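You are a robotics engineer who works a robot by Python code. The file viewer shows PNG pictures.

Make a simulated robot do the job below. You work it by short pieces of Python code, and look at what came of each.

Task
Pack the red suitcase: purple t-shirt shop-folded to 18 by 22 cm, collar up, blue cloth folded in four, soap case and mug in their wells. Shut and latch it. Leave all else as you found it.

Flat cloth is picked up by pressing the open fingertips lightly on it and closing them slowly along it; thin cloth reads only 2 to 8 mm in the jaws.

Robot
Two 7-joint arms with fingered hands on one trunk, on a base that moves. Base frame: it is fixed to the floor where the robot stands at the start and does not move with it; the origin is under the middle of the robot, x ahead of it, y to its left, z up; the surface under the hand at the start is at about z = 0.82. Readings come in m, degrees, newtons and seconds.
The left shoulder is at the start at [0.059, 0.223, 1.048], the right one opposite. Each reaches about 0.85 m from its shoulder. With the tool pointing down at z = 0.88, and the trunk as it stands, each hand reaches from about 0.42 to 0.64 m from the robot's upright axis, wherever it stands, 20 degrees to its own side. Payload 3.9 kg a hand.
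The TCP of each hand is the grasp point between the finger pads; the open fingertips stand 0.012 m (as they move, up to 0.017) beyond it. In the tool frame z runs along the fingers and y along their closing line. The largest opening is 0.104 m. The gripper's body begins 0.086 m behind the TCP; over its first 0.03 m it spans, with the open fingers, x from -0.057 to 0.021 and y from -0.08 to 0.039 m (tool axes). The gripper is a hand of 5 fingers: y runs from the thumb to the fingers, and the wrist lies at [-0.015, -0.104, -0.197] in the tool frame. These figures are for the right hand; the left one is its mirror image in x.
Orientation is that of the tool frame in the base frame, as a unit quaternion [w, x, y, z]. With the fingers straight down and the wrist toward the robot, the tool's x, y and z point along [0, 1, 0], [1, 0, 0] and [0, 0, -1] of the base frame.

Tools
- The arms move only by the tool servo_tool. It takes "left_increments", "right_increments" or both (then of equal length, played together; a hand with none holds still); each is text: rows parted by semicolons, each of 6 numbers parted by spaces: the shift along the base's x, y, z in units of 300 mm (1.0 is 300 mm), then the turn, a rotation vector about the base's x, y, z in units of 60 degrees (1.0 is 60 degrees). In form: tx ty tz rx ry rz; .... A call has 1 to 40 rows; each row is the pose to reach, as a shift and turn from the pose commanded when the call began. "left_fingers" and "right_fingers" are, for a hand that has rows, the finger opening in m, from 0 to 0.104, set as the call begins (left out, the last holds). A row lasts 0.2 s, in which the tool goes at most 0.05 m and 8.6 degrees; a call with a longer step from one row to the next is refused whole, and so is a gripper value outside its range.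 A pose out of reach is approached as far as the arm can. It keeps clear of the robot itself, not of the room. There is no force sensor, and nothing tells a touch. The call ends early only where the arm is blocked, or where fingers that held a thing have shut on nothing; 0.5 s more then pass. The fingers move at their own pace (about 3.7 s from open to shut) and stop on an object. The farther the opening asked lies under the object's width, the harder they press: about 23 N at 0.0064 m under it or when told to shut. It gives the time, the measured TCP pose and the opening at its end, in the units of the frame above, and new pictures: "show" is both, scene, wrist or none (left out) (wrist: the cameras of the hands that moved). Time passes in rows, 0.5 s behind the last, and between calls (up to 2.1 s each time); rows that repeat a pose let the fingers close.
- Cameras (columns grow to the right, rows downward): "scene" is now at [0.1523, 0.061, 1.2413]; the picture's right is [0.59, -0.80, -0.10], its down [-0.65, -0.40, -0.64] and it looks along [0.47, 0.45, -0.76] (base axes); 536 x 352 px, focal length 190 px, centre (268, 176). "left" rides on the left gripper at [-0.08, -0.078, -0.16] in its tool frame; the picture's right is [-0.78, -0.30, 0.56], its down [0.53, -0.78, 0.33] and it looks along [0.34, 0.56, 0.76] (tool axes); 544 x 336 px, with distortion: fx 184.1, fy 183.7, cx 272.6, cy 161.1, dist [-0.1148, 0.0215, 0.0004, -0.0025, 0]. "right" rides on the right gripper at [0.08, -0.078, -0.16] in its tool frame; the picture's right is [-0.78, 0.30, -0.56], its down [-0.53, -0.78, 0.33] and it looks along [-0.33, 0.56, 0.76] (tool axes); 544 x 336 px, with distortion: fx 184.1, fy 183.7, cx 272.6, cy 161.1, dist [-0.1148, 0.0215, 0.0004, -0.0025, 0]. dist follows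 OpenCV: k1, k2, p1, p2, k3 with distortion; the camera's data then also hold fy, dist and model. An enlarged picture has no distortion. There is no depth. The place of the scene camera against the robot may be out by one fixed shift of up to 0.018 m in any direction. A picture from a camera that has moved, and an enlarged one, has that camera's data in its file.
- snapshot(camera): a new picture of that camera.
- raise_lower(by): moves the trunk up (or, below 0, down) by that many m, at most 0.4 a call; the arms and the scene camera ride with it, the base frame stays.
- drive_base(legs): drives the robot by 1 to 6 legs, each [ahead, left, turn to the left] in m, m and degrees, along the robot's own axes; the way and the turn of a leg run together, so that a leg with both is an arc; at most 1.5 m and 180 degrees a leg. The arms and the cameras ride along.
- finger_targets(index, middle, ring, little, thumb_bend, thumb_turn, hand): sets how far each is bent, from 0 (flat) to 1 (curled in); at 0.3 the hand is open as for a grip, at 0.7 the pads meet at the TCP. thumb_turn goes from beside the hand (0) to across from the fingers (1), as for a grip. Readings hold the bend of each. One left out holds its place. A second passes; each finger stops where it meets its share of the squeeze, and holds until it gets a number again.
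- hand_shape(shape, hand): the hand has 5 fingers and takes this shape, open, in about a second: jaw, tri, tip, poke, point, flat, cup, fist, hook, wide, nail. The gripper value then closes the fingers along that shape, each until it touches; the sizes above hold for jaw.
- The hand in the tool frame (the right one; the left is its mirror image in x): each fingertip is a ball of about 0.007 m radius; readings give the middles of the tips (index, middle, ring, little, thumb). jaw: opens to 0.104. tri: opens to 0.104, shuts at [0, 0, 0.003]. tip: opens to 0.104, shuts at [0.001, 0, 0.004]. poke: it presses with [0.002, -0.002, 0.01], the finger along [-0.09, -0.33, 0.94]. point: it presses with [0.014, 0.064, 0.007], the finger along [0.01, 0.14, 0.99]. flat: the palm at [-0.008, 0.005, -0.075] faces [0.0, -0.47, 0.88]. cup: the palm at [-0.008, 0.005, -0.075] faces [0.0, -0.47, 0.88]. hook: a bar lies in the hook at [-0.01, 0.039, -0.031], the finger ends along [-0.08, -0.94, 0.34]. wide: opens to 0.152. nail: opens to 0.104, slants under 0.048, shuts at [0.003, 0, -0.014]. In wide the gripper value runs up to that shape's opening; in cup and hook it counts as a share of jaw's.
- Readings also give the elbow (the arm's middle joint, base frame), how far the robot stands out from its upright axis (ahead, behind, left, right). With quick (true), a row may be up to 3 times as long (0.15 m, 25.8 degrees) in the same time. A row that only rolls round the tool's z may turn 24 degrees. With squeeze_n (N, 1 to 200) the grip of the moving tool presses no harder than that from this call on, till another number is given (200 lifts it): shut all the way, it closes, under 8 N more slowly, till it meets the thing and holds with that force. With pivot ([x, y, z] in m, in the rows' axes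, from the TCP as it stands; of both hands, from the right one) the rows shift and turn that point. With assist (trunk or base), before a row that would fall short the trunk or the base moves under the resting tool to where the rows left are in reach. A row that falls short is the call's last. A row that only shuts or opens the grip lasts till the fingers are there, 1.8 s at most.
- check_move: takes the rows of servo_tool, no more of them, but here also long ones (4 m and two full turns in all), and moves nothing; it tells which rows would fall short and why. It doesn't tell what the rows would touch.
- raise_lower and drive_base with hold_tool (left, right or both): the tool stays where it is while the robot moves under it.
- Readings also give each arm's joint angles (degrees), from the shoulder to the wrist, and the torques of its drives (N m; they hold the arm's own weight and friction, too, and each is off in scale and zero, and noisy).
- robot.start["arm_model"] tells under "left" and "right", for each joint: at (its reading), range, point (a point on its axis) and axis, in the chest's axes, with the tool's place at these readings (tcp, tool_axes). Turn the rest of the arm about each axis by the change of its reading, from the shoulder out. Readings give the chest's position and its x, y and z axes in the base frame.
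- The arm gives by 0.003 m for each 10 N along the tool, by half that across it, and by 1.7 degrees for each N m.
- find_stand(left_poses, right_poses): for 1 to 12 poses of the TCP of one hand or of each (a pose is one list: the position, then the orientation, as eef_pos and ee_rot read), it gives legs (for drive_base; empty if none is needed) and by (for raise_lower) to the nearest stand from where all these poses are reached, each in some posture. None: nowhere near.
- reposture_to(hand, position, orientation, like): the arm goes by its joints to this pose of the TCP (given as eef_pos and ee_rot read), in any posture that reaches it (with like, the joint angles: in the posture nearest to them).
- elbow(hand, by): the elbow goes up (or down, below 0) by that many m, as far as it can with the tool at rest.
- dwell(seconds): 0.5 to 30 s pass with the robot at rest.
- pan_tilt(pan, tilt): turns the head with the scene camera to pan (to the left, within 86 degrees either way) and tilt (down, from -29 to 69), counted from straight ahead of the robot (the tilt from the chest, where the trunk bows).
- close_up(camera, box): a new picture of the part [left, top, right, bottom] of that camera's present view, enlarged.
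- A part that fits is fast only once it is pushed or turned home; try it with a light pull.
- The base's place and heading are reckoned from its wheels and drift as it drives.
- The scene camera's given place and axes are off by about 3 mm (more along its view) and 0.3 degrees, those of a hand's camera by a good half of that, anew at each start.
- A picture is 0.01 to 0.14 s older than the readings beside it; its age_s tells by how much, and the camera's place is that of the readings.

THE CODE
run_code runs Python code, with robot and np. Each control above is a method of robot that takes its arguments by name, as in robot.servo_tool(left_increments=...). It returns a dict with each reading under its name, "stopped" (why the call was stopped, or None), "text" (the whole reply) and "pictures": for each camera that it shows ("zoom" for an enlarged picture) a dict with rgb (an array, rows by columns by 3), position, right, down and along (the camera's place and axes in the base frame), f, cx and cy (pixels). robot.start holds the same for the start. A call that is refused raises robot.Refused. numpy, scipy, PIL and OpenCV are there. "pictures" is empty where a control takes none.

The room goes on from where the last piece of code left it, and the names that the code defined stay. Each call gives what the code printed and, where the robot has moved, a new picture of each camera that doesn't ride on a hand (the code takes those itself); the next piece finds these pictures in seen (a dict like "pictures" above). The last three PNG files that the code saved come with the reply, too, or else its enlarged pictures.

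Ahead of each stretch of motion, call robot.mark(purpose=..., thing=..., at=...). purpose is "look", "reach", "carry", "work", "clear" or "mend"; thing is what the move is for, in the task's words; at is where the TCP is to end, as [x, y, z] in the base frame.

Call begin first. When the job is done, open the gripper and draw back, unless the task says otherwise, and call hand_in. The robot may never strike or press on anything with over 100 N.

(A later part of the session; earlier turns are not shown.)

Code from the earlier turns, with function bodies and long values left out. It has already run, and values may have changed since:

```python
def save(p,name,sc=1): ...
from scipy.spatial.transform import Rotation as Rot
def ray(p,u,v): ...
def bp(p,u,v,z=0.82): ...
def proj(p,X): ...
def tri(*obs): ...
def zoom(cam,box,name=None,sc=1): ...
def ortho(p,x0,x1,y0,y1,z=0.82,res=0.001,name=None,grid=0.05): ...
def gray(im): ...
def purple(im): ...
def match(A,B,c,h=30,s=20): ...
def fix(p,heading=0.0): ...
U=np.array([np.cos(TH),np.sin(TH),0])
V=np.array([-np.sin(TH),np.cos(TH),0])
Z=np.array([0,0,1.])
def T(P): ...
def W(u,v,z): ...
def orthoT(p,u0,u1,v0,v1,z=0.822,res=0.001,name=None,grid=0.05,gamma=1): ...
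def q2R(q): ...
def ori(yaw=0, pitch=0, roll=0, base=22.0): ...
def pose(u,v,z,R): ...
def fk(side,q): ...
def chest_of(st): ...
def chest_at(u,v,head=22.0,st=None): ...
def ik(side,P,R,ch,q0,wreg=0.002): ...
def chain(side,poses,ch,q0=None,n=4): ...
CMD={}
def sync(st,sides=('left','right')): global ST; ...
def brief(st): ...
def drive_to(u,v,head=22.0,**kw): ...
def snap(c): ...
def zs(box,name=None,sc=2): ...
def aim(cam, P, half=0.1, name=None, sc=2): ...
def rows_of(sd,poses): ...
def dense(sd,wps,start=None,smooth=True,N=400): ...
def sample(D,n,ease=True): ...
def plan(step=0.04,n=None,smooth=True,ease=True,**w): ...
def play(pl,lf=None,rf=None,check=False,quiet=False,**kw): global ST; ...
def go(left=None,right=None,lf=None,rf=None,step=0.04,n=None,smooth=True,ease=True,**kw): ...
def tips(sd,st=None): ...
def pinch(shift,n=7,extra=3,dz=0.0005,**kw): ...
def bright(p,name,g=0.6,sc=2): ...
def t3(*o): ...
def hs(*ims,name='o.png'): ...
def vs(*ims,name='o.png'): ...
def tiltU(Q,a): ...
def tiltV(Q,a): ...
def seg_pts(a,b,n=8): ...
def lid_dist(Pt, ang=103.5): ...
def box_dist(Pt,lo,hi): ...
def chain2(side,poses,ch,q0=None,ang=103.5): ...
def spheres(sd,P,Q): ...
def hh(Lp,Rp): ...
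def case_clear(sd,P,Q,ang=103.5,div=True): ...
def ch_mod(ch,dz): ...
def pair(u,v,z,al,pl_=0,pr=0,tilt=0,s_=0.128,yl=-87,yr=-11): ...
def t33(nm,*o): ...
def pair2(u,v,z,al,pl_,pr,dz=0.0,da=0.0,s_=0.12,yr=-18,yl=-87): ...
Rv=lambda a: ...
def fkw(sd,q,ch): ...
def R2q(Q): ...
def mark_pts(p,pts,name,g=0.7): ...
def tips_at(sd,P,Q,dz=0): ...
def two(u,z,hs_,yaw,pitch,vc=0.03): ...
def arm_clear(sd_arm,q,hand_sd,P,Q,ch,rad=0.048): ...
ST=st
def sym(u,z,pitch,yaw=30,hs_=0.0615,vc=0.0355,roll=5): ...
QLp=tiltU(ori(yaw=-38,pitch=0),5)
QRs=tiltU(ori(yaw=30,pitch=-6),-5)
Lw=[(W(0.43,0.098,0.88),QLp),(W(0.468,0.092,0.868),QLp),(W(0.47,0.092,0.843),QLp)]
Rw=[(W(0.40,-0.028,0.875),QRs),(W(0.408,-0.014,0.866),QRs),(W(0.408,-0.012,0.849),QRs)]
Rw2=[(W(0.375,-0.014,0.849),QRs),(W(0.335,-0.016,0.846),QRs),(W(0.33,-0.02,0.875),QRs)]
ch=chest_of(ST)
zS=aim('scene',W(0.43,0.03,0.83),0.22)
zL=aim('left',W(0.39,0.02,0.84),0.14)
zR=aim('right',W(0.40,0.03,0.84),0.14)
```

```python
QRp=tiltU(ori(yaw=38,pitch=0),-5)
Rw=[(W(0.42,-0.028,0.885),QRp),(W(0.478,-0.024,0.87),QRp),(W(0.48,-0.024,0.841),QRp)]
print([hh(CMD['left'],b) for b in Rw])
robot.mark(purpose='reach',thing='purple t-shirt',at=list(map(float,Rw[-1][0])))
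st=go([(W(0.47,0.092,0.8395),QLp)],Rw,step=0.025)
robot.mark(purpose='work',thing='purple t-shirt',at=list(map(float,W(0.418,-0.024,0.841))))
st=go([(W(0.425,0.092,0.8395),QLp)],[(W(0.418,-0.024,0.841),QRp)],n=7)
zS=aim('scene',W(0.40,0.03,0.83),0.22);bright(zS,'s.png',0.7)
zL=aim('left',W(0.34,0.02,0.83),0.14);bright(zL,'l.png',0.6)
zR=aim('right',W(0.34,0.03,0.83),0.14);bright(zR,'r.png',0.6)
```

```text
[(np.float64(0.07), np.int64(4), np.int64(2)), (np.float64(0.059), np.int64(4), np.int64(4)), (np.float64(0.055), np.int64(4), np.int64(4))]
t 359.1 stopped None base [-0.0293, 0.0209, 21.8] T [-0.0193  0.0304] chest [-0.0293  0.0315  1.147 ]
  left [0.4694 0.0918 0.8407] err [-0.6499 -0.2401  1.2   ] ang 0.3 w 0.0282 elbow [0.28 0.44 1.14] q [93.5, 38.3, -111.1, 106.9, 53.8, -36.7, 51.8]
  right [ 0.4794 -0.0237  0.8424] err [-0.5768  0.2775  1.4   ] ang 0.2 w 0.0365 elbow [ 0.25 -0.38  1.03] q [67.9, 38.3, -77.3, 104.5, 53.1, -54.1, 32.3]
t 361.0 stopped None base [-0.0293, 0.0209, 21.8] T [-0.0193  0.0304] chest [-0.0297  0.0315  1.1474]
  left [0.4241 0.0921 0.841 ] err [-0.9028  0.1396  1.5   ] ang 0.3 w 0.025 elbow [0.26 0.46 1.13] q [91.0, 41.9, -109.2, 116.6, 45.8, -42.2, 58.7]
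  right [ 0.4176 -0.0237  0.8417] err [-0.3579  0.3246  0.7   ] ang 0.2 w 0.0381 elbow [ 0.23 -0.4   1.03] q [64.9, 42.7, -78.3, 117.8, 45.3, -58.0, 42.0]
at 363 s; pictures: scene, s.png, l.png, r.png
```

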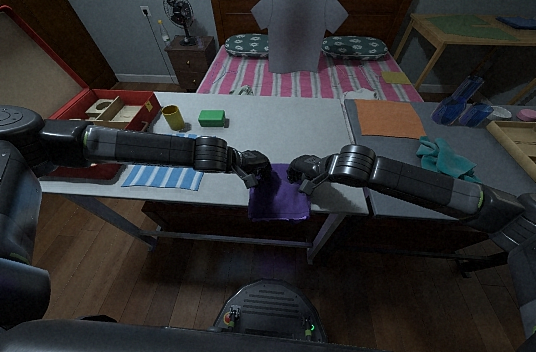

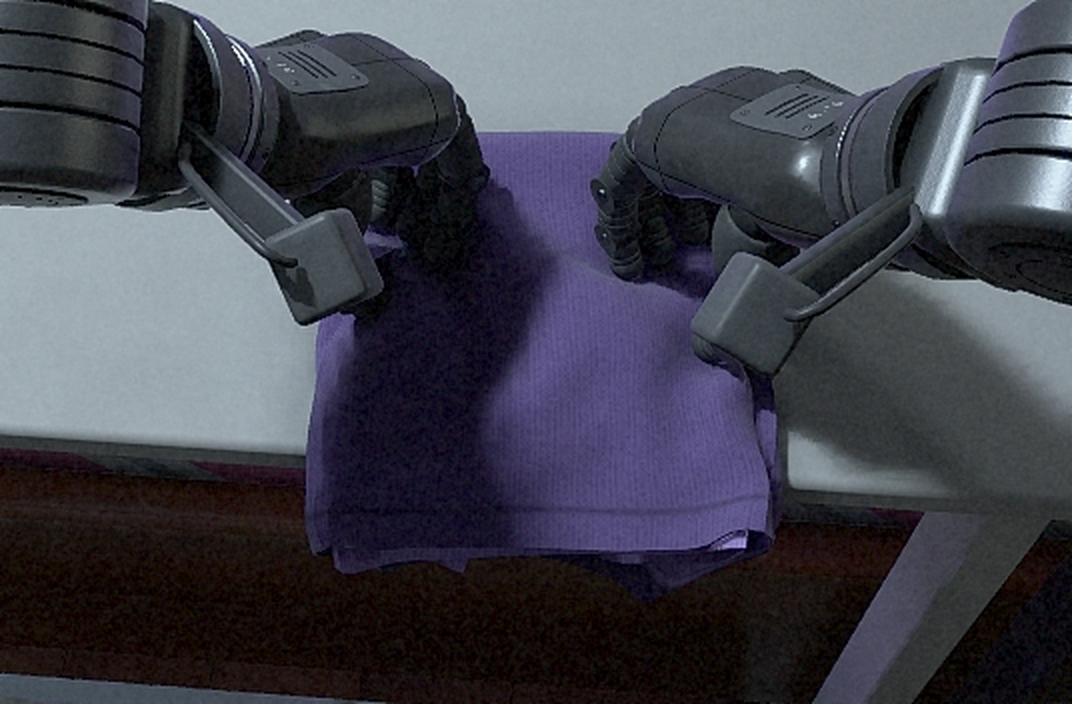

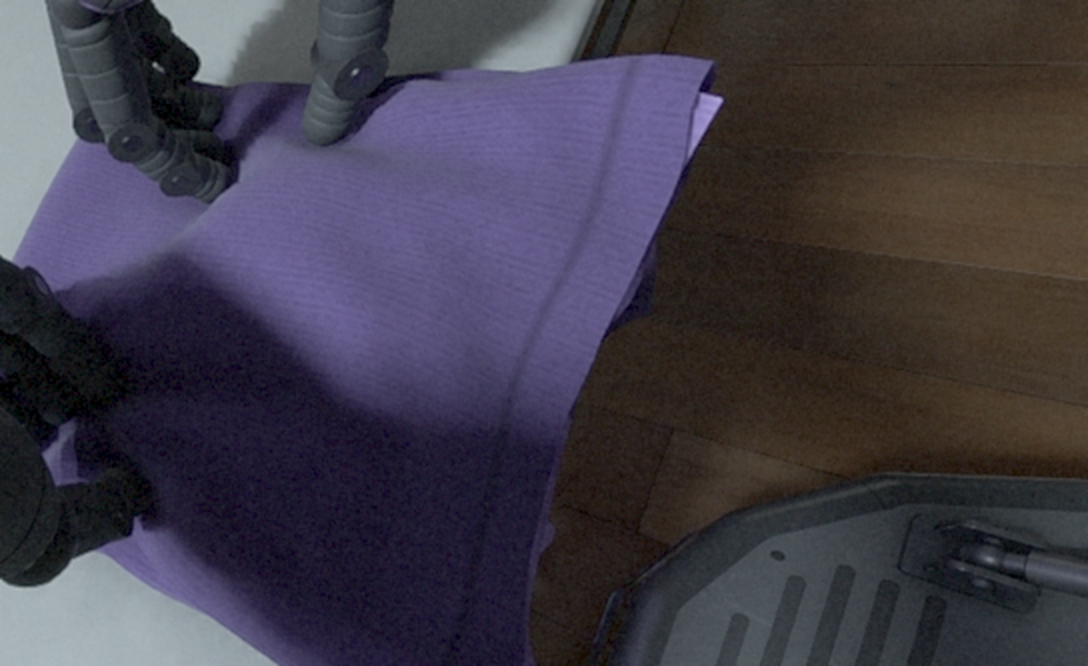

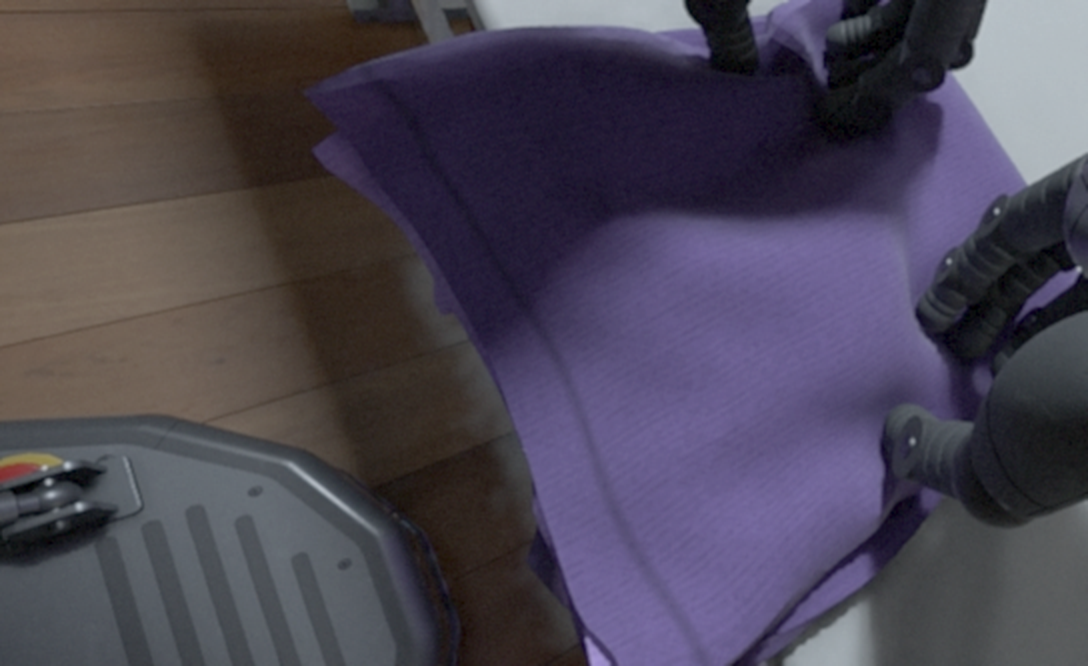

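```python
def pk(u,v,z,al,th,hs_=0.058,yaw=15,roll=12):
    a=U*np.cos(np.radians(al))+V*np.sin(np.radians(al));l=np.cross(Z,a);c=W(u,v,z)
    Rt=Rot.from_rotvec(-l*np.radians(th))
    QL=Rt*Rot.from_rotvec(-a*np.radians(roll))*ori(yaw=al-yaw);QR=Rt*Rot.from_rotvec(a*np.radians(roll))*ori(yaw=al+yaw)
    return (c+l*hs_,QL),(c-l*hs_,QR)
g=pk(0.325,0.03,0.825,0,65)
print(hh(*g),[T(g[0][1].apply(e)).round(2) for e in np.eye(3)],T(g[0][0]+g[0][1].apply([0.015,-0.104,-0.197])))
for ub in (-0.24,-0.30):
    ch=chest_at(ub,0.03,21.9);print(ub)
    P_=[pk(0.30,0.03,0.93,0,30),pk(0.27,0.03,0.83,0,65),g,pk(0.35,0.03,0.92,0,45),pk(0.40,0.03,1.05,0,20),pk(0.36,0.03,1.15,0,15)]
    chain2('left',[p[0] for p in P_],ch,q0=[60,40,-70,100,30,-40,50]);chain2('right',[p[1] for p in P_],ch)
print('well')
for (ub,vb,hd) in [(0.08,0.42,22+45),(0.09,0.50,22+35)]:
    ch=chest_at(ub,vb,hd);print(ub,vb,hd)
    P_=[pk(0.523,0.60,1.13,90,15),pk(0.523,0.62,1.04,90,10),pk(0.523,0.72,0.98,90,0),pk(0.523,0.80,0.885,90,-10)]
    chain2('left',[p[0] for p in P_],ch,q0=[60,40,-70,100,30,-40,50]);chain2('right',[p[1] for p in P_],ch)
for z in (0.885,0.87,0.86):
  for th in (0,-10,-20):
    p=pk(0.523,0.80,z,90,th);print(z,th,case_clear('left',*p[0]),case_clear('right',*p[1]))
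```

```text
(np.float64(0.019), np.int64(13), np.int64(13)) [array([0.29, 0.94, 0.15]), array([ 0.36, -0.25,  0.9 ]), array([ 0.89, -0.21, -0.41])] [0.1173 0.1695 0.8153]
-0.24
left [0.3   0.088 0.93 ] q [ 55.  38. -64. 118.   7. -59.  63.] err 0.000 0.0 elbow [0.   0.44 0.98] lid 0.59 case 0.43 table 0.32
left [0.27  0.088 0.83 ] q [ 44.  37. -91. 101. -73. -62. 112.] err 0.000 0.0 elbow [-0.03  0.43  0.94] lid 0.62 case 0.46 table 0.29
left [0.325 0.088 0.825] q [ 48.  33. -90.  90. -73. -57. 118.] err 0.000 0.0 elbow [-0.01  0.41  0.94] lid 0.61 case 0.44 table 0.23
left [0.35  0.088 0.92 ] q [ 72.  39. -93. 107. -21. -51.  96.] err 0.000 0.0 elbow [0.04 0.44 1.05] lid 0.58 case 0.41 table 0.26
left [0.4   0.088 1.05 ] q [ 94.  33. -82.  92.  49. -52.  56.] err 0.000 0.0 elbow [0.07 0.42 1.15] lid 0.60 case 0.44 table 0.38
left [0.36  0.088 1.15 ] q [104.  33. -77.  92.  65. -65.  50.] err 0.000 0.0 elbow [0.07 0.41 1.2 ] lid 0.61 case 0.48 table 0.48
right [ 0.3   -0.028  0.93 ] q [ 56.  39. -66. 118.   7. -59.  64.] err 0.000 0.0 elbow [ 0.01 -0.38  0.99] lid 1.03 case 0.75 table 0.32
right [ 0.27  -0.028  0.83 ] q [ 45.  37. -92. 101. -72. -63. 112.] err 0.000 0.0 elbow [-0.03 -0.37  0.94] lid 1.04 case 0.77 table 0.29
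right [ 0.325 -0.028  0.825] q [ 49.  33. -91.  90. -72. -58. 118.] err 0.000 0.0 elbow [-0.01 -0.35  0.94] lid 1.02 case 0.74 table 0.23
right [ 0.35  -0.028  0.92 ] q [ 72.  39. -94. 107. -21. -52.  96.] err 0.000 0.0 elbow [ 0.04 -0.38  1.05] lid 1.01 case 0.74 table 0.26
right [ 0.4   -0.028  1.05 ] q [ 94.  33. -83.  92.  49. -52.  56.] err 0.000 0.0 elbow [ 0.07 -0.36  1.15] lid 1.03 case 0.76 table 0.38
right [ 0.36  -0.028  1.15 ] q [105.  33. -77.  92.  66. -65.  51.] err 0.000 0.0 elbow [ 0.07 -0.35  1.21] lid 1.06 case 0.82 table 0.48
-0.3
left [0.3   0.088 0.93 ] q [ 59.  34. -65. 104.  12. -51.  59.] err 0.000 0.0 elbow [-0.04  0.42  1.  ] lid 0.63 case 0.46 table 0.32
left [0.27  0.088 0.83 ] q [ 50.  33. -91.  90. -71. -57. 118.] err 0.000 0.0 elbow [-0.07  0.41  0.95] lid 0.65 case 0.49 table 0.29
left [0.325 0.088 0.825] q [ 54.  28. -91.  77. -73. -53. 126.] err 0.000 0.0 elbow [-0.04  0.39  0.95] lid 0.66 case 0.47 table 0.23
left [0.35  0.088 0.92 ] q [ 78.  34. -99.  93. -21. -44. 104.] err 0.000 0.0 elbow [0.   0.42 1.07] lid 0.62 case 0.45 table 0.26
left [0.4   0.088 1.05 ] q [ 95.  26. -85.  74.  57. -44.  46.] err 0.000 0.0 elbow [0.03 0.38 1.16] lid 0.65 case 0.48 table 0.38
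left [0.36  0.088 1.15 ] q [105.  27. -80.  76.  70. -59.  41.] err 0.000 0.0 elbow [0.02 0.38 1.21] lid 0.66 case 0.53 table 0.49
right [ 0.3   -0.028  0.93 ] q [ 60.  35. -65. 105.  12. -52.  60.] err 0.000 0.0 elbow [-0.03 -0.36  1.  ] lid 1.03 case 0.75 table 0.32
right [ 0.27  -0.028  0.83 ] q [ 50.  33. -91.  90. -71. -58. 118.] err 0.000 0.0 elbow [-0.06 -0.35  0.95] lid 1.04 case 0.77 table 0.29
right [ 0.325 -0.028  0.825] q [ 54.  28. -91.  77. -73. -53. 126.] err 0.000 0.0 elbow [-0.04 -0.33  0.95] lid 1.02 case 0.74 table 0.23
right [ 0.35  -0.028  0.92 ] q [ 79.  34. -99.  94. -21. -44. 103.] err 0.000 0.0 elbow [ 0.   -0.36  1.07] lid 1.01 case 0.74 table 0.26
right [ 0.4   -0.028  1.05 ] q [ 96.  26. -85.  74.  57. -45.  46.] err 0.000 0.0 elbow [ 0.03 -0.32  1.16] lid 1.03 case 0.76 table 0.38
right [ 0.36  -0.028  1.15 ] q [106.  27. -80.  76.  70. -59.  41.] err 0.000 0.0 elbow [ 0.02 -0.32  1.21] lid 1.06 case 0.82 table 0.49
well
0.08 0.42 67
left [0.465 0.6   1.13 ] q [ 125.  -16.  -89.   88.   74. -113.  126.] err 0.000 0.0 elbow [0.21 0.7  1.31] lid 0.33 case 0.40 table 0.46
left [0.465 0.62  1.04 ] q [ 116.  -13.  -96.   95.   70. -107.  134.] err 0.000 0.0 elbow [0.21 0.74 1.26] lid 0.28 case 0.32 table 0.38
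left [0.465 0.72  0.98 ] q [ 108.    4. -101.   98.   64.  -92.  129.] err 0.000 0.0 elbow [0.16 0.82 1.22] lid 0.24 case 0.27 table 0.34
left [0.465 0.8   0.885] q [  97.   15. -106.   92.   59.  -75.  121.] err 0.000 0.0 elbow [0.12 0.87 1.16] lid 0.16 case 0.19 table 0.26
right [0.581 0.6   1.13 ] q [ 74.  54. -35.  93. 109. -82. -20.] err 0.000 0.0 elbow [0.58 0.24 1.09] lid 0.49 case 0.37 table 0.27
right [0.581 0.62  1.04 ] q [ 66.  53. -39.  94. 104. -78. -23.] err 0.000 0.0 elbow [0.57 0.24 1.06] lid 0.44 case 0.31 table 0.24
right [0.581 0.72  0.98 ] q [ 74.  34. -51.  74.  93. -80. -24.] err 0.000 0.0 elbow [0.57 0.35 1.06] lid 0.30 case 0.23 table 0.24
right [0.581 0.8   0.885] q [ 79.  12. -58.  36.  87. -78. -37.] err 0.000 0.0 elbow [0.52 0.47 1.07] lid 0.17 case 0.18 table 0.25
0.09 0.5 57
left [0.465 0.6   1.13 ] q [ 135.  -20.  -94.   87.   90. -113.  138.] err 0.000 0.0 elbow [0.24 0.72 1.35] lid 0.31 case 0.40 table 0.46
left [0.465 0.62  1.04 ] q [ 126.  -17. -101.   96.   86. -105.  148.] err 0.000 0.0 elbow [0.27 0.75 1.31] lid 0.26 case 0.32 table 0.38
left [0.465 0.72  0.98 ] q [ 118.    2. -109.  107.   77.  -92.  148.] err 0.000 0.0 elbow [0.24 0.86 1.28] lid 0.20 case 0.27 table 0.34
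left [0.465 0.8   0.885] q [ 108.   16. -118.  108.   64.  -76.  144.] err 0.000 0.0 elbow [0.2  0.94 1.22] lid 0.14 case 0.19 table 0.26
right [0.581 0.6   1.13 ] q [ 74.  50. -33.  94. 112. -87. -24.] err 0.000 0.0 elbow [0.56 0.25 1.09] lid 0.49 case 0.36 table 0.27
right [0.581 0.62  1.04 ] q [ 66.  49. -38.  96. 107. -82. -27.] err 0.000 0.0 elbow [0.55 0.26 1.05] lid 0.44 case 0.30 table 0.23
right [0.581 0.72  0.98 ] q [ 72.  31. -50.  79.  94. -83. -25.] err 0.000 0.0 elbow [0.56 0.36 1.05] lid 0.30 case 0.23 table 0.23
right [0.581 0.8   0.885] q [ 75.  13. -59.  51.  87. -81. -33.] err 0.000 0.0 elbow [0.53 0.47 1.05] lid 0.17 case 0.17 table 0.23
0.885 0 {'near': (np.float64(0.012), 1), 'back': (np.float64(0.013), 2), 'lid': (np.float64(0.018), 2)} {'back': (np.float64(0.013), 2), 'div': (np.float64(0.017), 1), 'lid': (np.float64(0.018), 2)}
0.885 -10 {'near': (np.float64(0.008), 3), 'back': (np.float64(0.004), 2), 'lid': (np.float64(0.011), 2)} {'back': (np.float64(0.004), 2), 'div': (np.float64(0.016), 1), 'lid': (np.float64(0.011), 2)}
0.885 -20 {'near': (np.float64(0.003), 3), 'back': (np.float64(-0.005), 2), 'lid': (np.float64(0.001), 5)} {'back': (np.float64(-0.005), 2), 'div': (np.float64(0.015), 1), 'lid': (np.float64(0.001), 5)}
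0.87 0 {'near': (np.float64(0.003), 3), 'back': (np.float64(0.004), 2), 'lid': (np.float64(0.014), 2)} {'back': (np.float64(0.004), 2), 'div': (np.float64(0.014), 1), 'lid': (np.float64(0.014), 2)}
0.87 -10 {'near': (np.float64(0.001), 3), 'back': (np.float64(-0.004), 2), 'lid': (np.float64(0.007), 2)} {'back': (np.float64(-0.004), 2), 'div': (np.float64(0.014), 1), 'lid': (np.float64(0.007), 2)}
0.87 -20 {'near': (np.float64(0.001), 3), 'back': (np.float64(-0.009), 2), 'lid': (np.float64(-0.003), 5)} {'back': (np.float64(-0.009), 2), 'div': (np.float64(0.01), 3), 'lid': (np.float64(-0.003), 5)}
0.86 0 {'near': (np.float64(0.001), 3), 'back': (np.float64(0.002), 2), 'lid': (np.float64(0.013), 2)} {'back': (np.float64(0.002), 2), 'div': (np.float64(0.014), 1), 'lid': (np.float64(0.013), 2)}
0.86 -10 {'near': (np.float64(0.001), 3), 'back': (np.float64(-0.004), 2), 'lid': (np.float64(0.007), 5)} {'back': (np.float64(-0.004), 2), 'div': (np.float64(0.009), 3), 'lid': (np.float64(0.007), 5)}
0.86 -20 {'near': (np.float64(-0.0), 5), 'back': (np.float64(-0.009), 2), 'lid': (np.float64(-0.005), 5)} {'back': (np.float64(-0.009), 2), 'div': (np.float64(0.005), 3), 'lid': (np.float64(-0.005), 5)}
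at 363 s; pictures: none, as the robot has not moved
```

```python
robot.mark(purpose='reach',thing='purple t-shirt',at=list(map(float,W(0.325,-0.028,0.825))))
st=go([(CMD['left'][0]+0.06*Z,CMD['left'][1])],[(CMD['right'][0]+0.06*Z,CMD['right'][1])],lf=0.045,rf=0.045,n=5,quiet=True)
st=robot.drive_base(legs=[[-0.225,0,0]]);sync(st);brief(st)
PK=lambda u,z,th,v=0.025,al=0,hs_=0.059:pk(u,v,z,al,th,hs_=hs_,yaw=17,roll=12)
g=PK(0.245,0.825,62)
pl=plan(step=0.035,left=[g[0]],right=[g[1]]);print([hh(a,b)[0] for a,b in zip(pl['left'],pl['right'])])
t=play(pl,check=True)
if 'every row' in t: st=play(pl,0.075,0.075)
zS=aim('scene',W(0.40,0.03,0.83),0.2);bright(zS,'s.png',0.6)
zL=aim('left',W(0.32,0.03,0.82),0.14);bright(zL,'l.png',0.5)
zR=aim('right',W(0.32,0.03,0.82),0.14);bright(zR,'r.png',0.5)
```

```text
t 366.6 stopped None base [-0.2367, -0.0589, 22.0] T [-0.2415  0.0341] chest [-0.2541  0.0329  1.1476]
  left [0.2001 0.0931 0.9001] err [0. 0. 0.] ang 0.0 w 0.0445 elbow [0.04 0.47 1.16] q [99.2, 43.1, -107.6, 119.6, 56.3, -45.1, 55.4]
  right [ 0.1926 -0.0225  0.9023] err [0. 0. 0.] ang 0.0 w 0.0448 elbow [ 0.02 -0.4   1.05] q [71.0, 43.0, -74.3, 121.1, 53.3, -64.3, 41.8]
[np.float64(0.058), np.float64(0.063), np.float64(0.067), np.float64(0.067), np.float64(0.065), np.float64(0.061), np.float64(0.055), np.float64(0.048), np.float64(0.041), np.float64(0.034), np.float64(0.027)]
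every row is in reach
t 370.1 stopped None base [-0.2368, -0.0589, 22.0] T [-0.2416  0.0341] chest [-0.2542  0.0329  1.1473]
  left [0.2461 0.0845 0.8253] err [1.0621 0.4747 0.3   ] ang 0.3 w 0.0739 elbow [-0.02  0.44  0.95] q [48.7, 37.4, -98.3, 105.3, -67.3, -66.0, 108.4]
  right [ 0.2461 -0.0342  0.8243] err [ 1.115  -0.1856 -0.7   ] ang 0.1 w 0.0739 elbow [-0.13 -0.37  0.88] q [20.0, 35.6, -61.2, 105.6, -81.3, -41.4, 102.7]
at 370 s; pictures: scene, s.png, l.png, r.png
```

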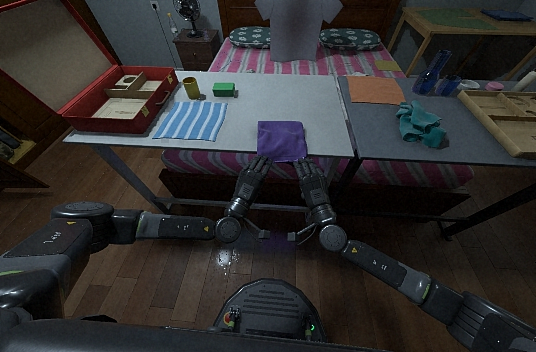

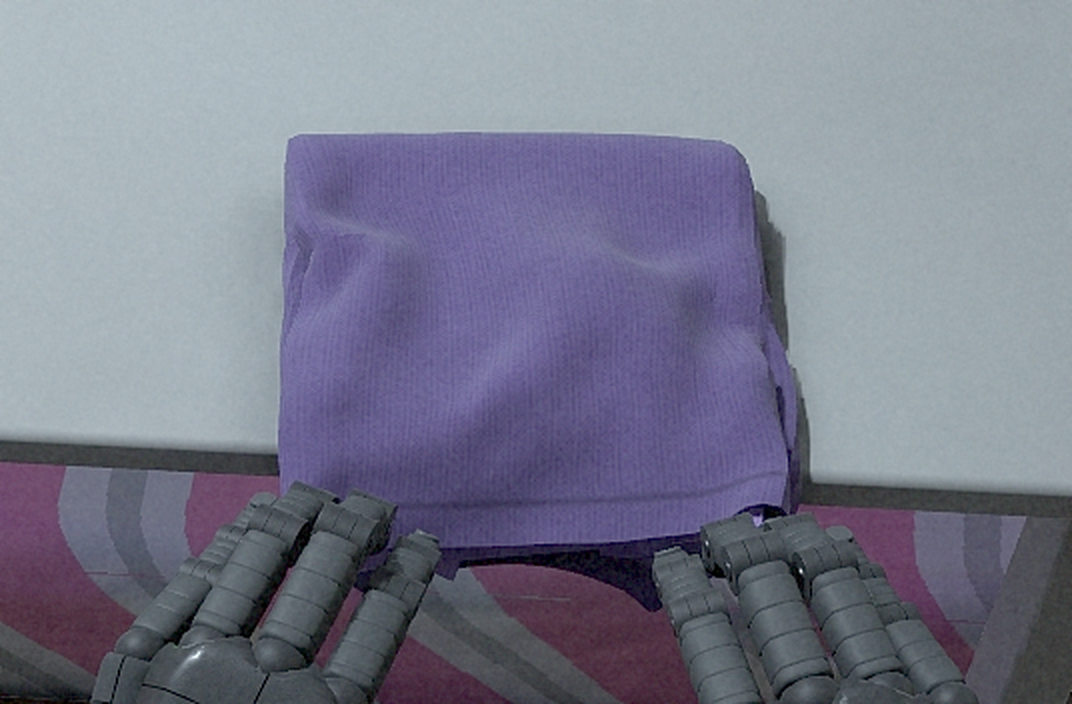

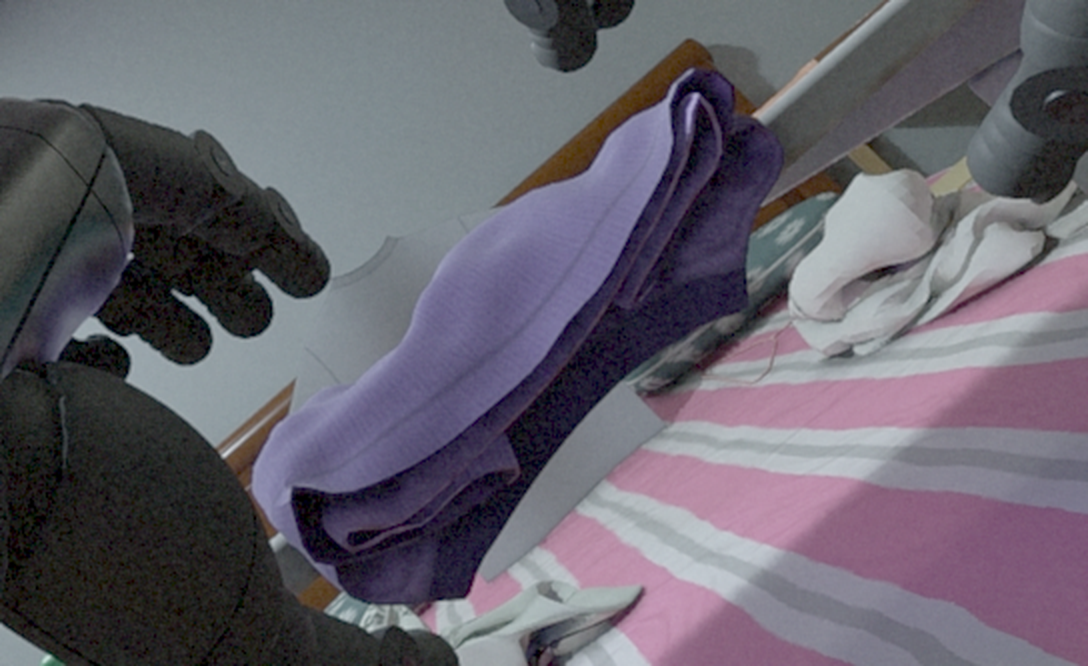

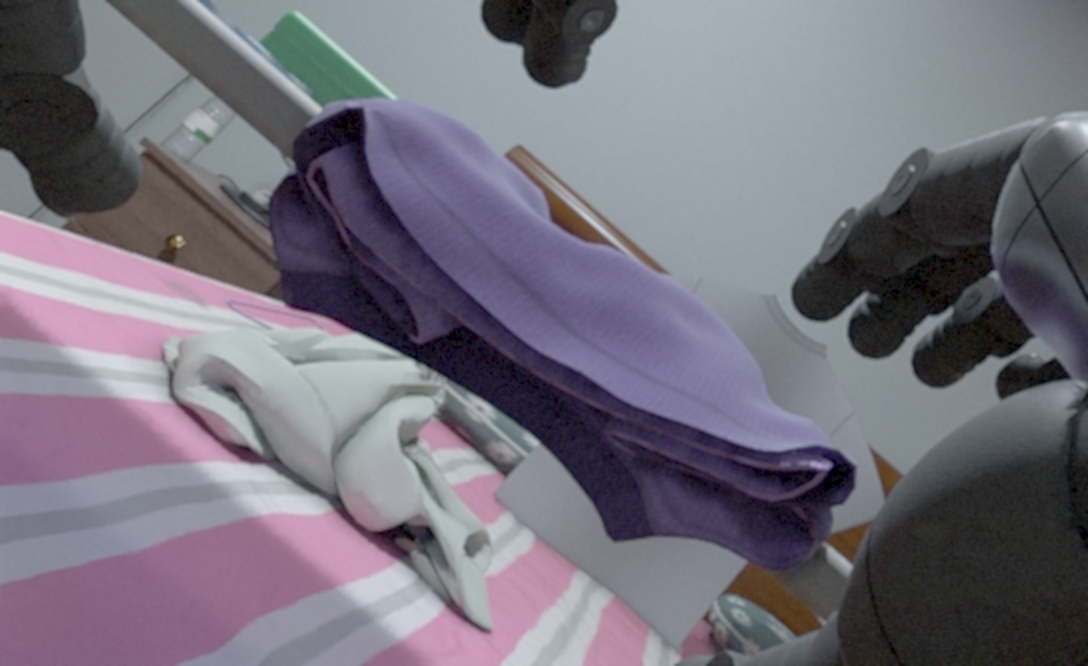

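```python
print('collar R');t3((zL,746,310),(zR,615,541),(zS,656,610))
print('collar L');t3((zL,468,598),(zR,286,303))
print('hem top L');t3((zL,291,488),(zR,363,108))
print('hem top R');t3((zL,668,100),(zR,832,448))
print('flap L');t3((zL,518,477),(zR,417,341),(zS,453,580))
print('flap R');t3((zL,625,307),(zR,608,434))
print('shoulder R');t3((zL,783,155),(zR,790,568))
print('shoulder L');t3((zL,345,590),(zR,272,205))
for x,y in [(288,138),(730,142),(285,400),(797,400)]: print(T(bp(zS,x/2,y/2,0.842)).round(3))
print(tips('left').round(3)[[0,1,2,4]]-T(CMD['left'][0]),tips('right').round(3)[[0,1,2,4]]-T(CMD['right'][0]))
```

```text
collar R
[ 0.3185 -0.0181  0.7851] [0.0011 0.0013 0.0012]
collar L
[0.3141 0.0881 0.7769] [0.0012 0.0012]
hem top L
[0.2995 0.1035 0.8274] [0.0009 0.0009]
hem top R
[ 0.3287 -0.0471  0.8421] [0.0012 0.0012]
flap L
[0.3211 0.0566 0.7908] [0.0014 0.0018 0.0025]
flap R
[0.3264 0.0035 0.8052] [0.0003 0.0003]
shoulder R
[ 0.3298 -0.0596  0.809 ] [0.0011 0.0011]
shoulder L
[0.3245 0.1137 0.7951] [0.0016 0.0016]
[0.501 0.133 0.842]
[ 0.513 -0.041  0.842]
[0.356 0.117 0.842]
[ 0.371 -0.062  0.842]
[[ 0.02  -0.019  0.036]
 [ 0.026 -0.003  0.039]
 [ 0.029  0.014  0.043]
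 [-0.015  0.013 -0.041]] [[ 0.02   0.018  0.035]
 [ 0.025  0.003  0.037]
 [ 0.029 -0.014  0.042]
 [-0.014 -0.013 -0.041]]
at 370 s; pictures: none, as the robot has not moved
```

```python
def curve3(pa,pts_a,pb,poly_b):
    poly=np.array(poly_b,float);tt=np.linspace(0,len(poly)-1,200);pb_=np.c_[np.interp(tt,range(len(poly)),poly[:,0]),np.interp(tt,range(len(poly)),poly[:,1])]
    for x,y in pts_a:
        best=min((tri((pa,x/2,y/2),(pb,a/2,b/2)) for a,b in pb_),key=lambda r:max(r[1]))
        print((x,y),T(best[0]).round(3),round(max(best[1]),4))
hemR=[(363,108),(368,160),(385,205),(440,268),(520,335),(600,385),(680,425),(760,445),(832,448)]
print('hem');curve3(zS,[(445,548),(520,546),(600,545),(650,543),(700,533),(745,511)],zR,hemR)
hemL=[(668,100),(672,150),(640,225),(600,290),(540,360),(470,425),(410,468),(340,492),(291,488)]
print('hem');curve3(zS,[(445,548),(520,546),(600,545),(650,543),(700,533),(745,511)],zL,hemL)
print('hem LR');curve3(zL,[(672,150),(655,195),(410,468),(370,485),(340,492)],zR,hemR)
```

```text
hem
(445, 548) [0.32  0.057 0.81 ] 0.0002
(520, 546) [0.322 0.031 0.812] 0.0002
(600, 545) [0.32  0.003 0.817] 0.0
(650, 543) [ 0.318 -0.013  0.822] 0.0002
(700, 533) [ 0.317 -0.029  0.83 ] 0.0002
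(745, 511) [ 0.318 -0.043  0.84 ] 0.0
hem
(445, 548) [0.321 0.057 0.808] 0.0001
(520, 546) [0.324 0.031 0.809] 0.0001
(600, 545) [0.322 0.003 0.814] 0.0
(650, 543) [ 0.32  -0.014  0.819] 0.0001
(700, 533) [ 0.319 -0.03   0.827] 0.0
(745, 511) [ 0.319 -0.043  0.84 ] 0.0002
hem LR
(672, 150) [ 0.299 -0.027  0.828] 0.0001
(655, 195) [0.153 0.031 0.82 ] 0.0
(410, 468) [0.365 0.081 0.809] 0.0
(370, 485) [0.314 0.089 0.814] 0.0001
(340, 492) [0.315 0.096 0.818] 0.0
at 370 s; pictures: none, as the robot has not moved
```

```python
g=PK(0.346,0.816,69,v=0.028,hs_=0.058)
TP=np.array([[0.006,0.057,0.003],[-0.011,0.057,0.004],[-0.028,0.058,0],[-0.043,0.055,-0.019],[0,-0.058,0.002]])
print(T(g[1][0]+g[1][1].apply(TP)).round(3),hh(*g))
g0=PK(0.285,0.815,69,v=0.028,hs_=0.058)
t=go([g0[0],g[0]],[g0[1],g[1]],n=9,check=True)
if 'every row' in t: st=go([g0[0],g[0]],[g0[1],g[1]],n=9,lf=0.10,rf=0.10)
print(tips('left').round(3),tips('right').round(3))
zS=aim('scene',W(0.40,0.03,0.83),0.2);bright(zS,'s.png',0.6)
zL=aim('left',W(0.33,0.03,0.82),0.13);bright(zL,'l.png',0.5)
zR=aim('right',W(0.33,0.03,0.82),0.13);bright(zR,'r.png',0.5)
```

```text
[[ 0.363 -0.007  0.866]
 [ 0.369 -0.023  0.869]
 [ 0.371 -0.04   0.875]
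 [ 0.357 -0.058  0.882]
 [ 0.331 -0.046  0.762]] (np.float64(0.025), np.int64(13), np.int64(13))
every row is in reach
t 372.5 stopped None base [-0.2368, -0.0589, 22.0] T [-0.2416  0.0341] chest [-0.2535  0.033   1.1479]
  left [0.3471 0.0866 0.8159] err [ 1.1068  0.5756 -0.1   ] ang 0.2 w 0.0957 elbow [0.01 0.4  0.95] q [53.0, 28.6, -96.7, 80.4, -76.2, -60.9, 125.1]
  right [ 0.3478 -0.03    0.8154] err [ 1.7984  0.0301 -0.6   ] ang 0.2 w 0.0954 elbow [-0.06 -0.32  0.89] q [32.8, 26.6, -64.0, 80.5, -98.4, -41.2, 125.2]
[[0.365 0.064 0.865]
 [0.371 0.08  0.868]
 [0.373 0.096 0.875]
 [0.358 0.116 0.882]
 [0.332 0.103 0.762]] [[ 0.365 -0.008  0.865]
 [ 0.371 -0.023  0.869]
 [ 0.373 -0.04   0.873]
 [ 0.359 -0.058  0.881]
 [ 0.333 -0.046  0.762]]
at 372 s; pictures: scene, s.png, l.png, r.png
```

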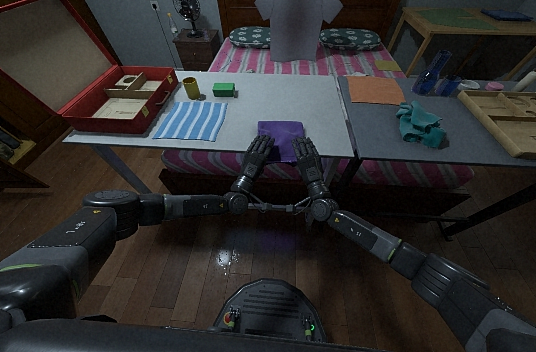

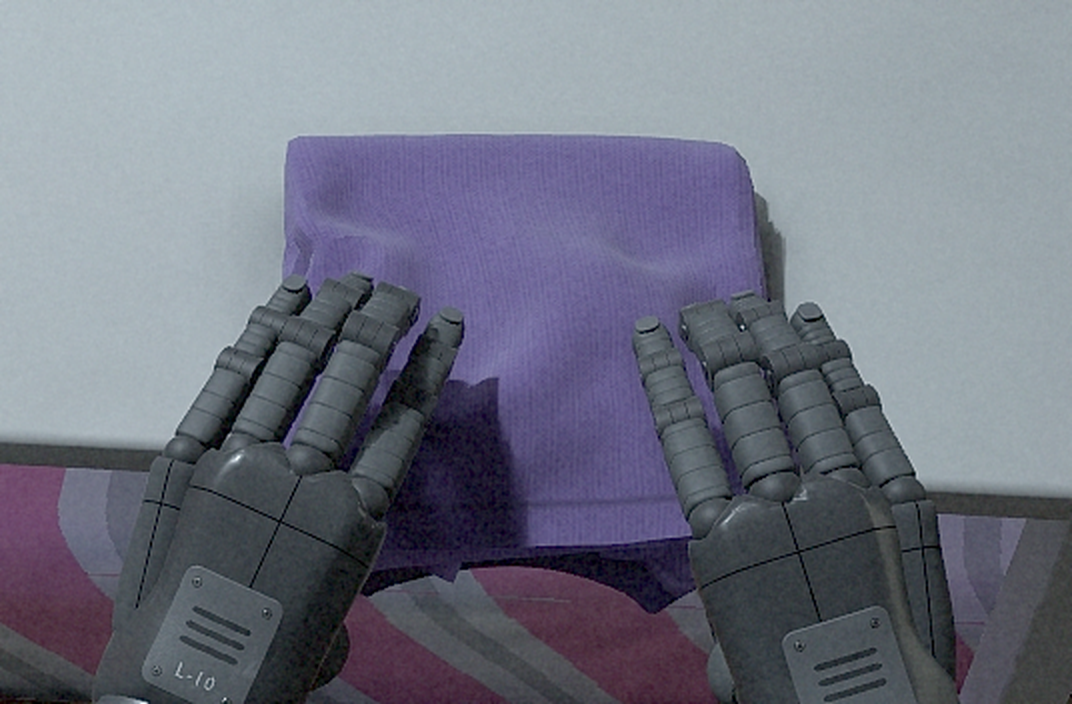

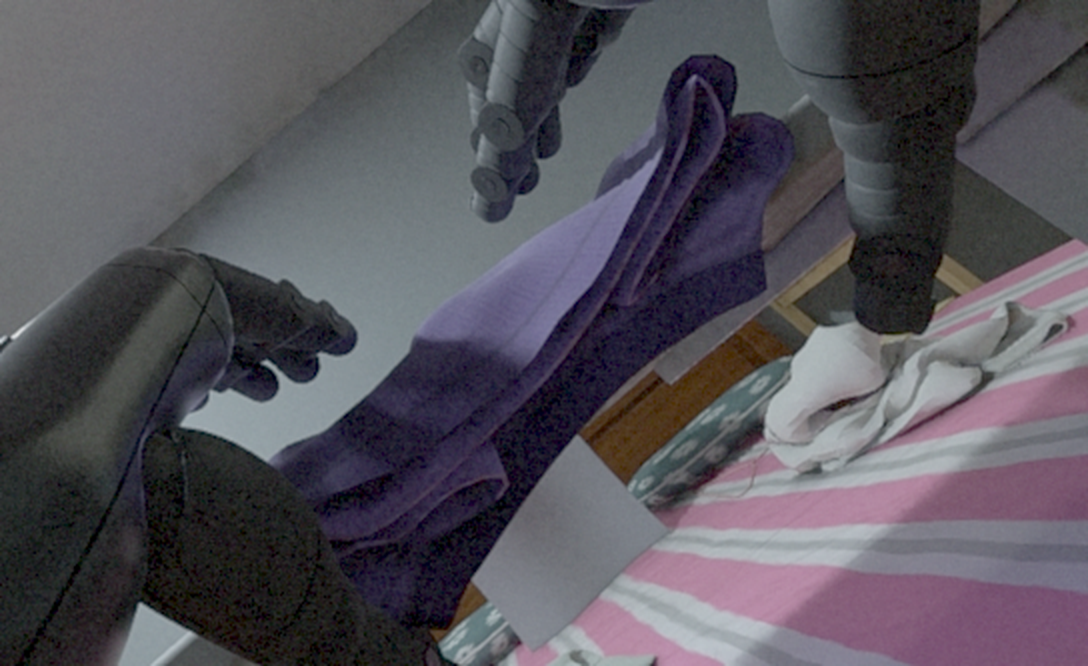

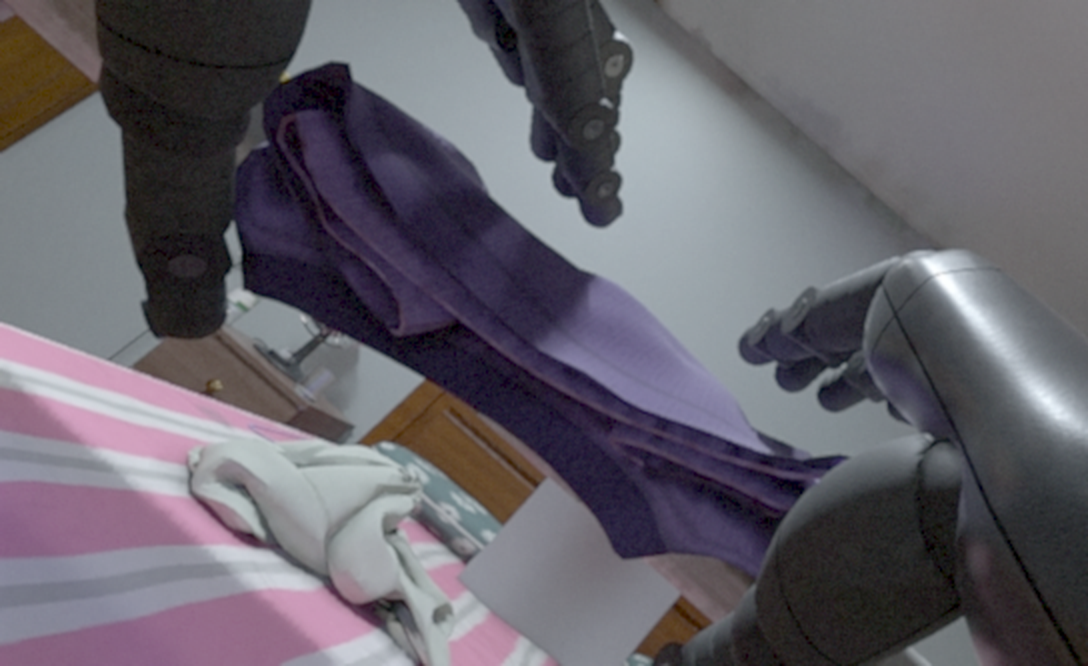

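```python
g1=PK(0.336,0.818,69,v=0.028,hs_=0.058)
st=go([g1[0]],[g1[1]],lf=0.05,rf=0.05,n=8,ease=False)
print(tips('left').round(3)[[0,4]],tips('right').round(3)[[0,4]])
zL=aim('left',W(0.33,0.01,0.82),0.1);bright(zL,'l.png',0.5)
zR=aim('right',W(0.33,0.05,0.82),0.1);bright(zR,'r.png',0.5)
```

```text
t 374.5 stopped None base [-0.2367, -0.0589, 22.0] T [-0.2415  0.0341] chest [-0.2536  0.0329  1.1479]
  left [0.3372 0.0868 0.8181] err [1.1728 0.8143 0.1   ] ang 0.1 w 0.0272 elbow [0.01 0.4  0.95] q [52.3, 29.6, -96.5, 82.9, -76.0, -61.5, 123.5]
  right [ 0.3375 -0.03    0.8172] err [ 1.5292 -0.0271 -0.8   ] ang 0.2 w 0.0499 elbow [-0.07 -0.33  0.89] q [31.4, 27.5, -63.6, 83.0, -97.6, -41.3, 123.3]
[[0.345 0.075 0.834]
 [0.334 0.091 0.8  ]] [[ 0.349 -0.014  0.844]
 [ 0.331 -0.038  0.786]]
at 375 s; pictures: scene, l.png, r.png
```

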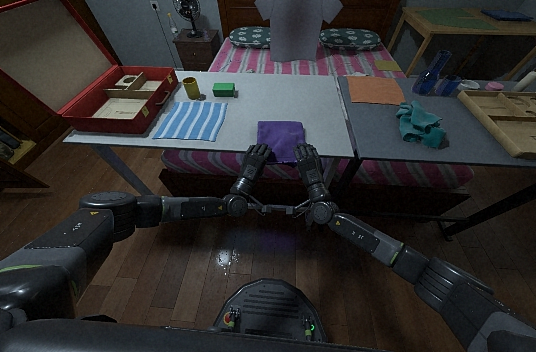

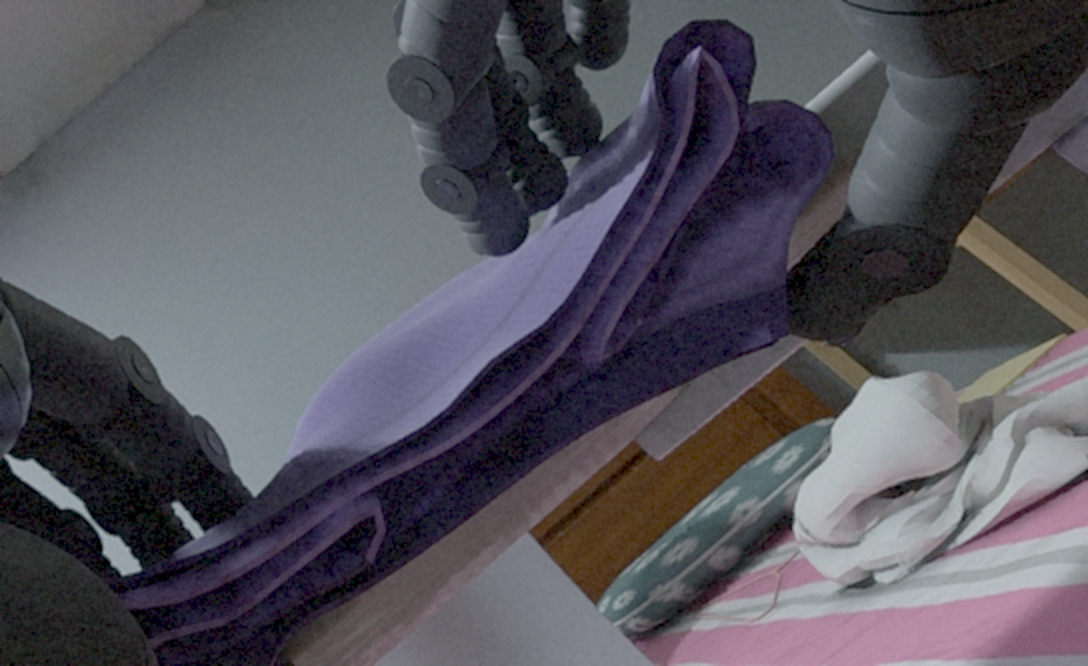

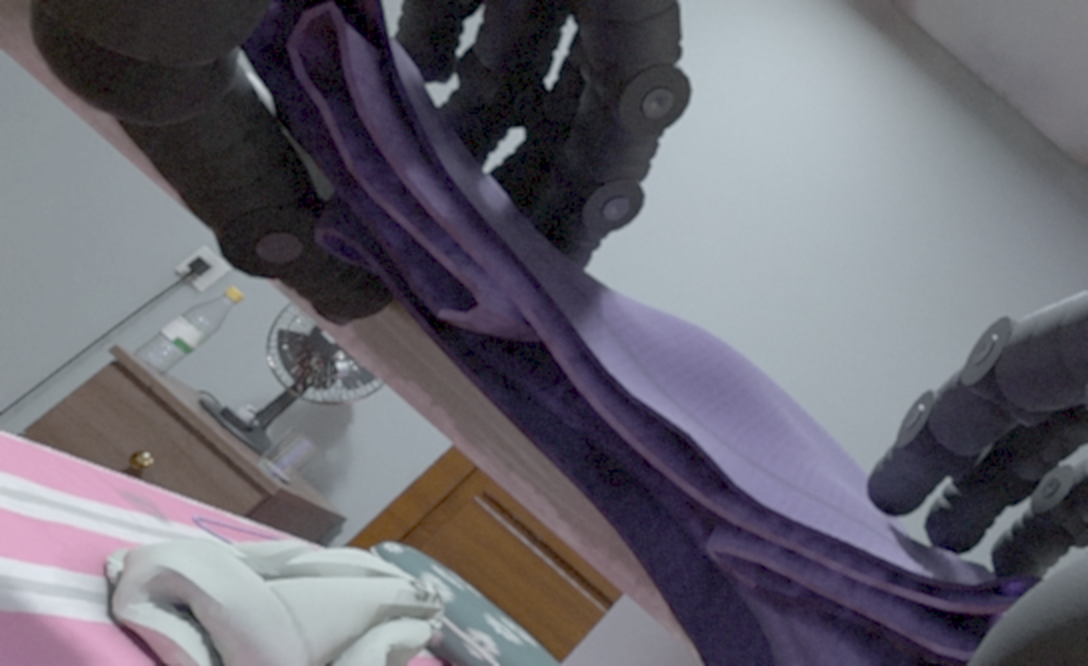

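```python
g2=PK(0.332,0.824,69,v=0.028,hs_=0.058)
pl=plan(n=7,ease=False,left=[g2[0]],right=[g2[1]])
for sd in pl: pl[sd]+= [pl[sd][-1]]*4
st=play(pl,0.0,0.0)
zL=aim('left',W(0.33,0.0,0.825),0.1);bright(zL,'l0.png',0.5)
robot.mark(purpose='carry',thing='purple t-shirt',at=list(map(float,W(0.58,0.80,0.885))))
g3=PK(0.340,0.865,62,v=0.028,hs_=0.058)
st=go([g3[0]],[g3[1]],n=4)
zL=aim('left',W(0.35,0.0,0.85),0.12);bright(zL,'l.png',0.5)
zR=aim('right',W(0.35,0.055,0.85),0.12);bright(zR,'r.png',0.5)
```

```text
t 377.4 stopped None base [-0.2368, -0.0589, 22.0] T [-0.2416  0.0341] chest [-0.2545  0.0328  1.1479]
  left [0.3334 0.0862 0.8254] err [1.3639 0.1961 1.4   ] ang 0.3 w 0.0064 elbow [0.   0.4  0.95] q [52.4, 30.3, -96.2, 84.7, -75.7, -61.6, 122.2]
  right [ 0.3333 -0.03    0.8265] err [ 1.3138 -0.0497  2.5   ] ang 0.4 w 0.0 elbow [-0.07 -0.33  0.89] q [30.9, 28.1, -62.9, 85.2, -96.6, -41.0, 121.6]
t 379.8 stopped None base [-0.2367, -0.0589, 22.0] T [-0.2415  0.0341] chest [-0.2532  0.0329  1.147 ]
  left [0.3406 0.0865 0.8645] err [ 0.6072  0.5053 -0.5   ] ang 0.2 w 0.0026 elbow [0.01 0.43 0.98] q [57.4, 34.6, -93.5, 95.8, -60.3, -55.4, 112.0]
  right [ 0.3405 -0.0299  0.8648] err [ 0.4821  0.0741 -0.2   ] ang 0.2 w 0.0 elbow [-0.07 -0.34  0.89] q [31.1, 30.0, -56.2, 96.3, -70.8, -32.0, 98.3]
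at 380 s; pictures: scene, l0.png, l.png, r.png
```

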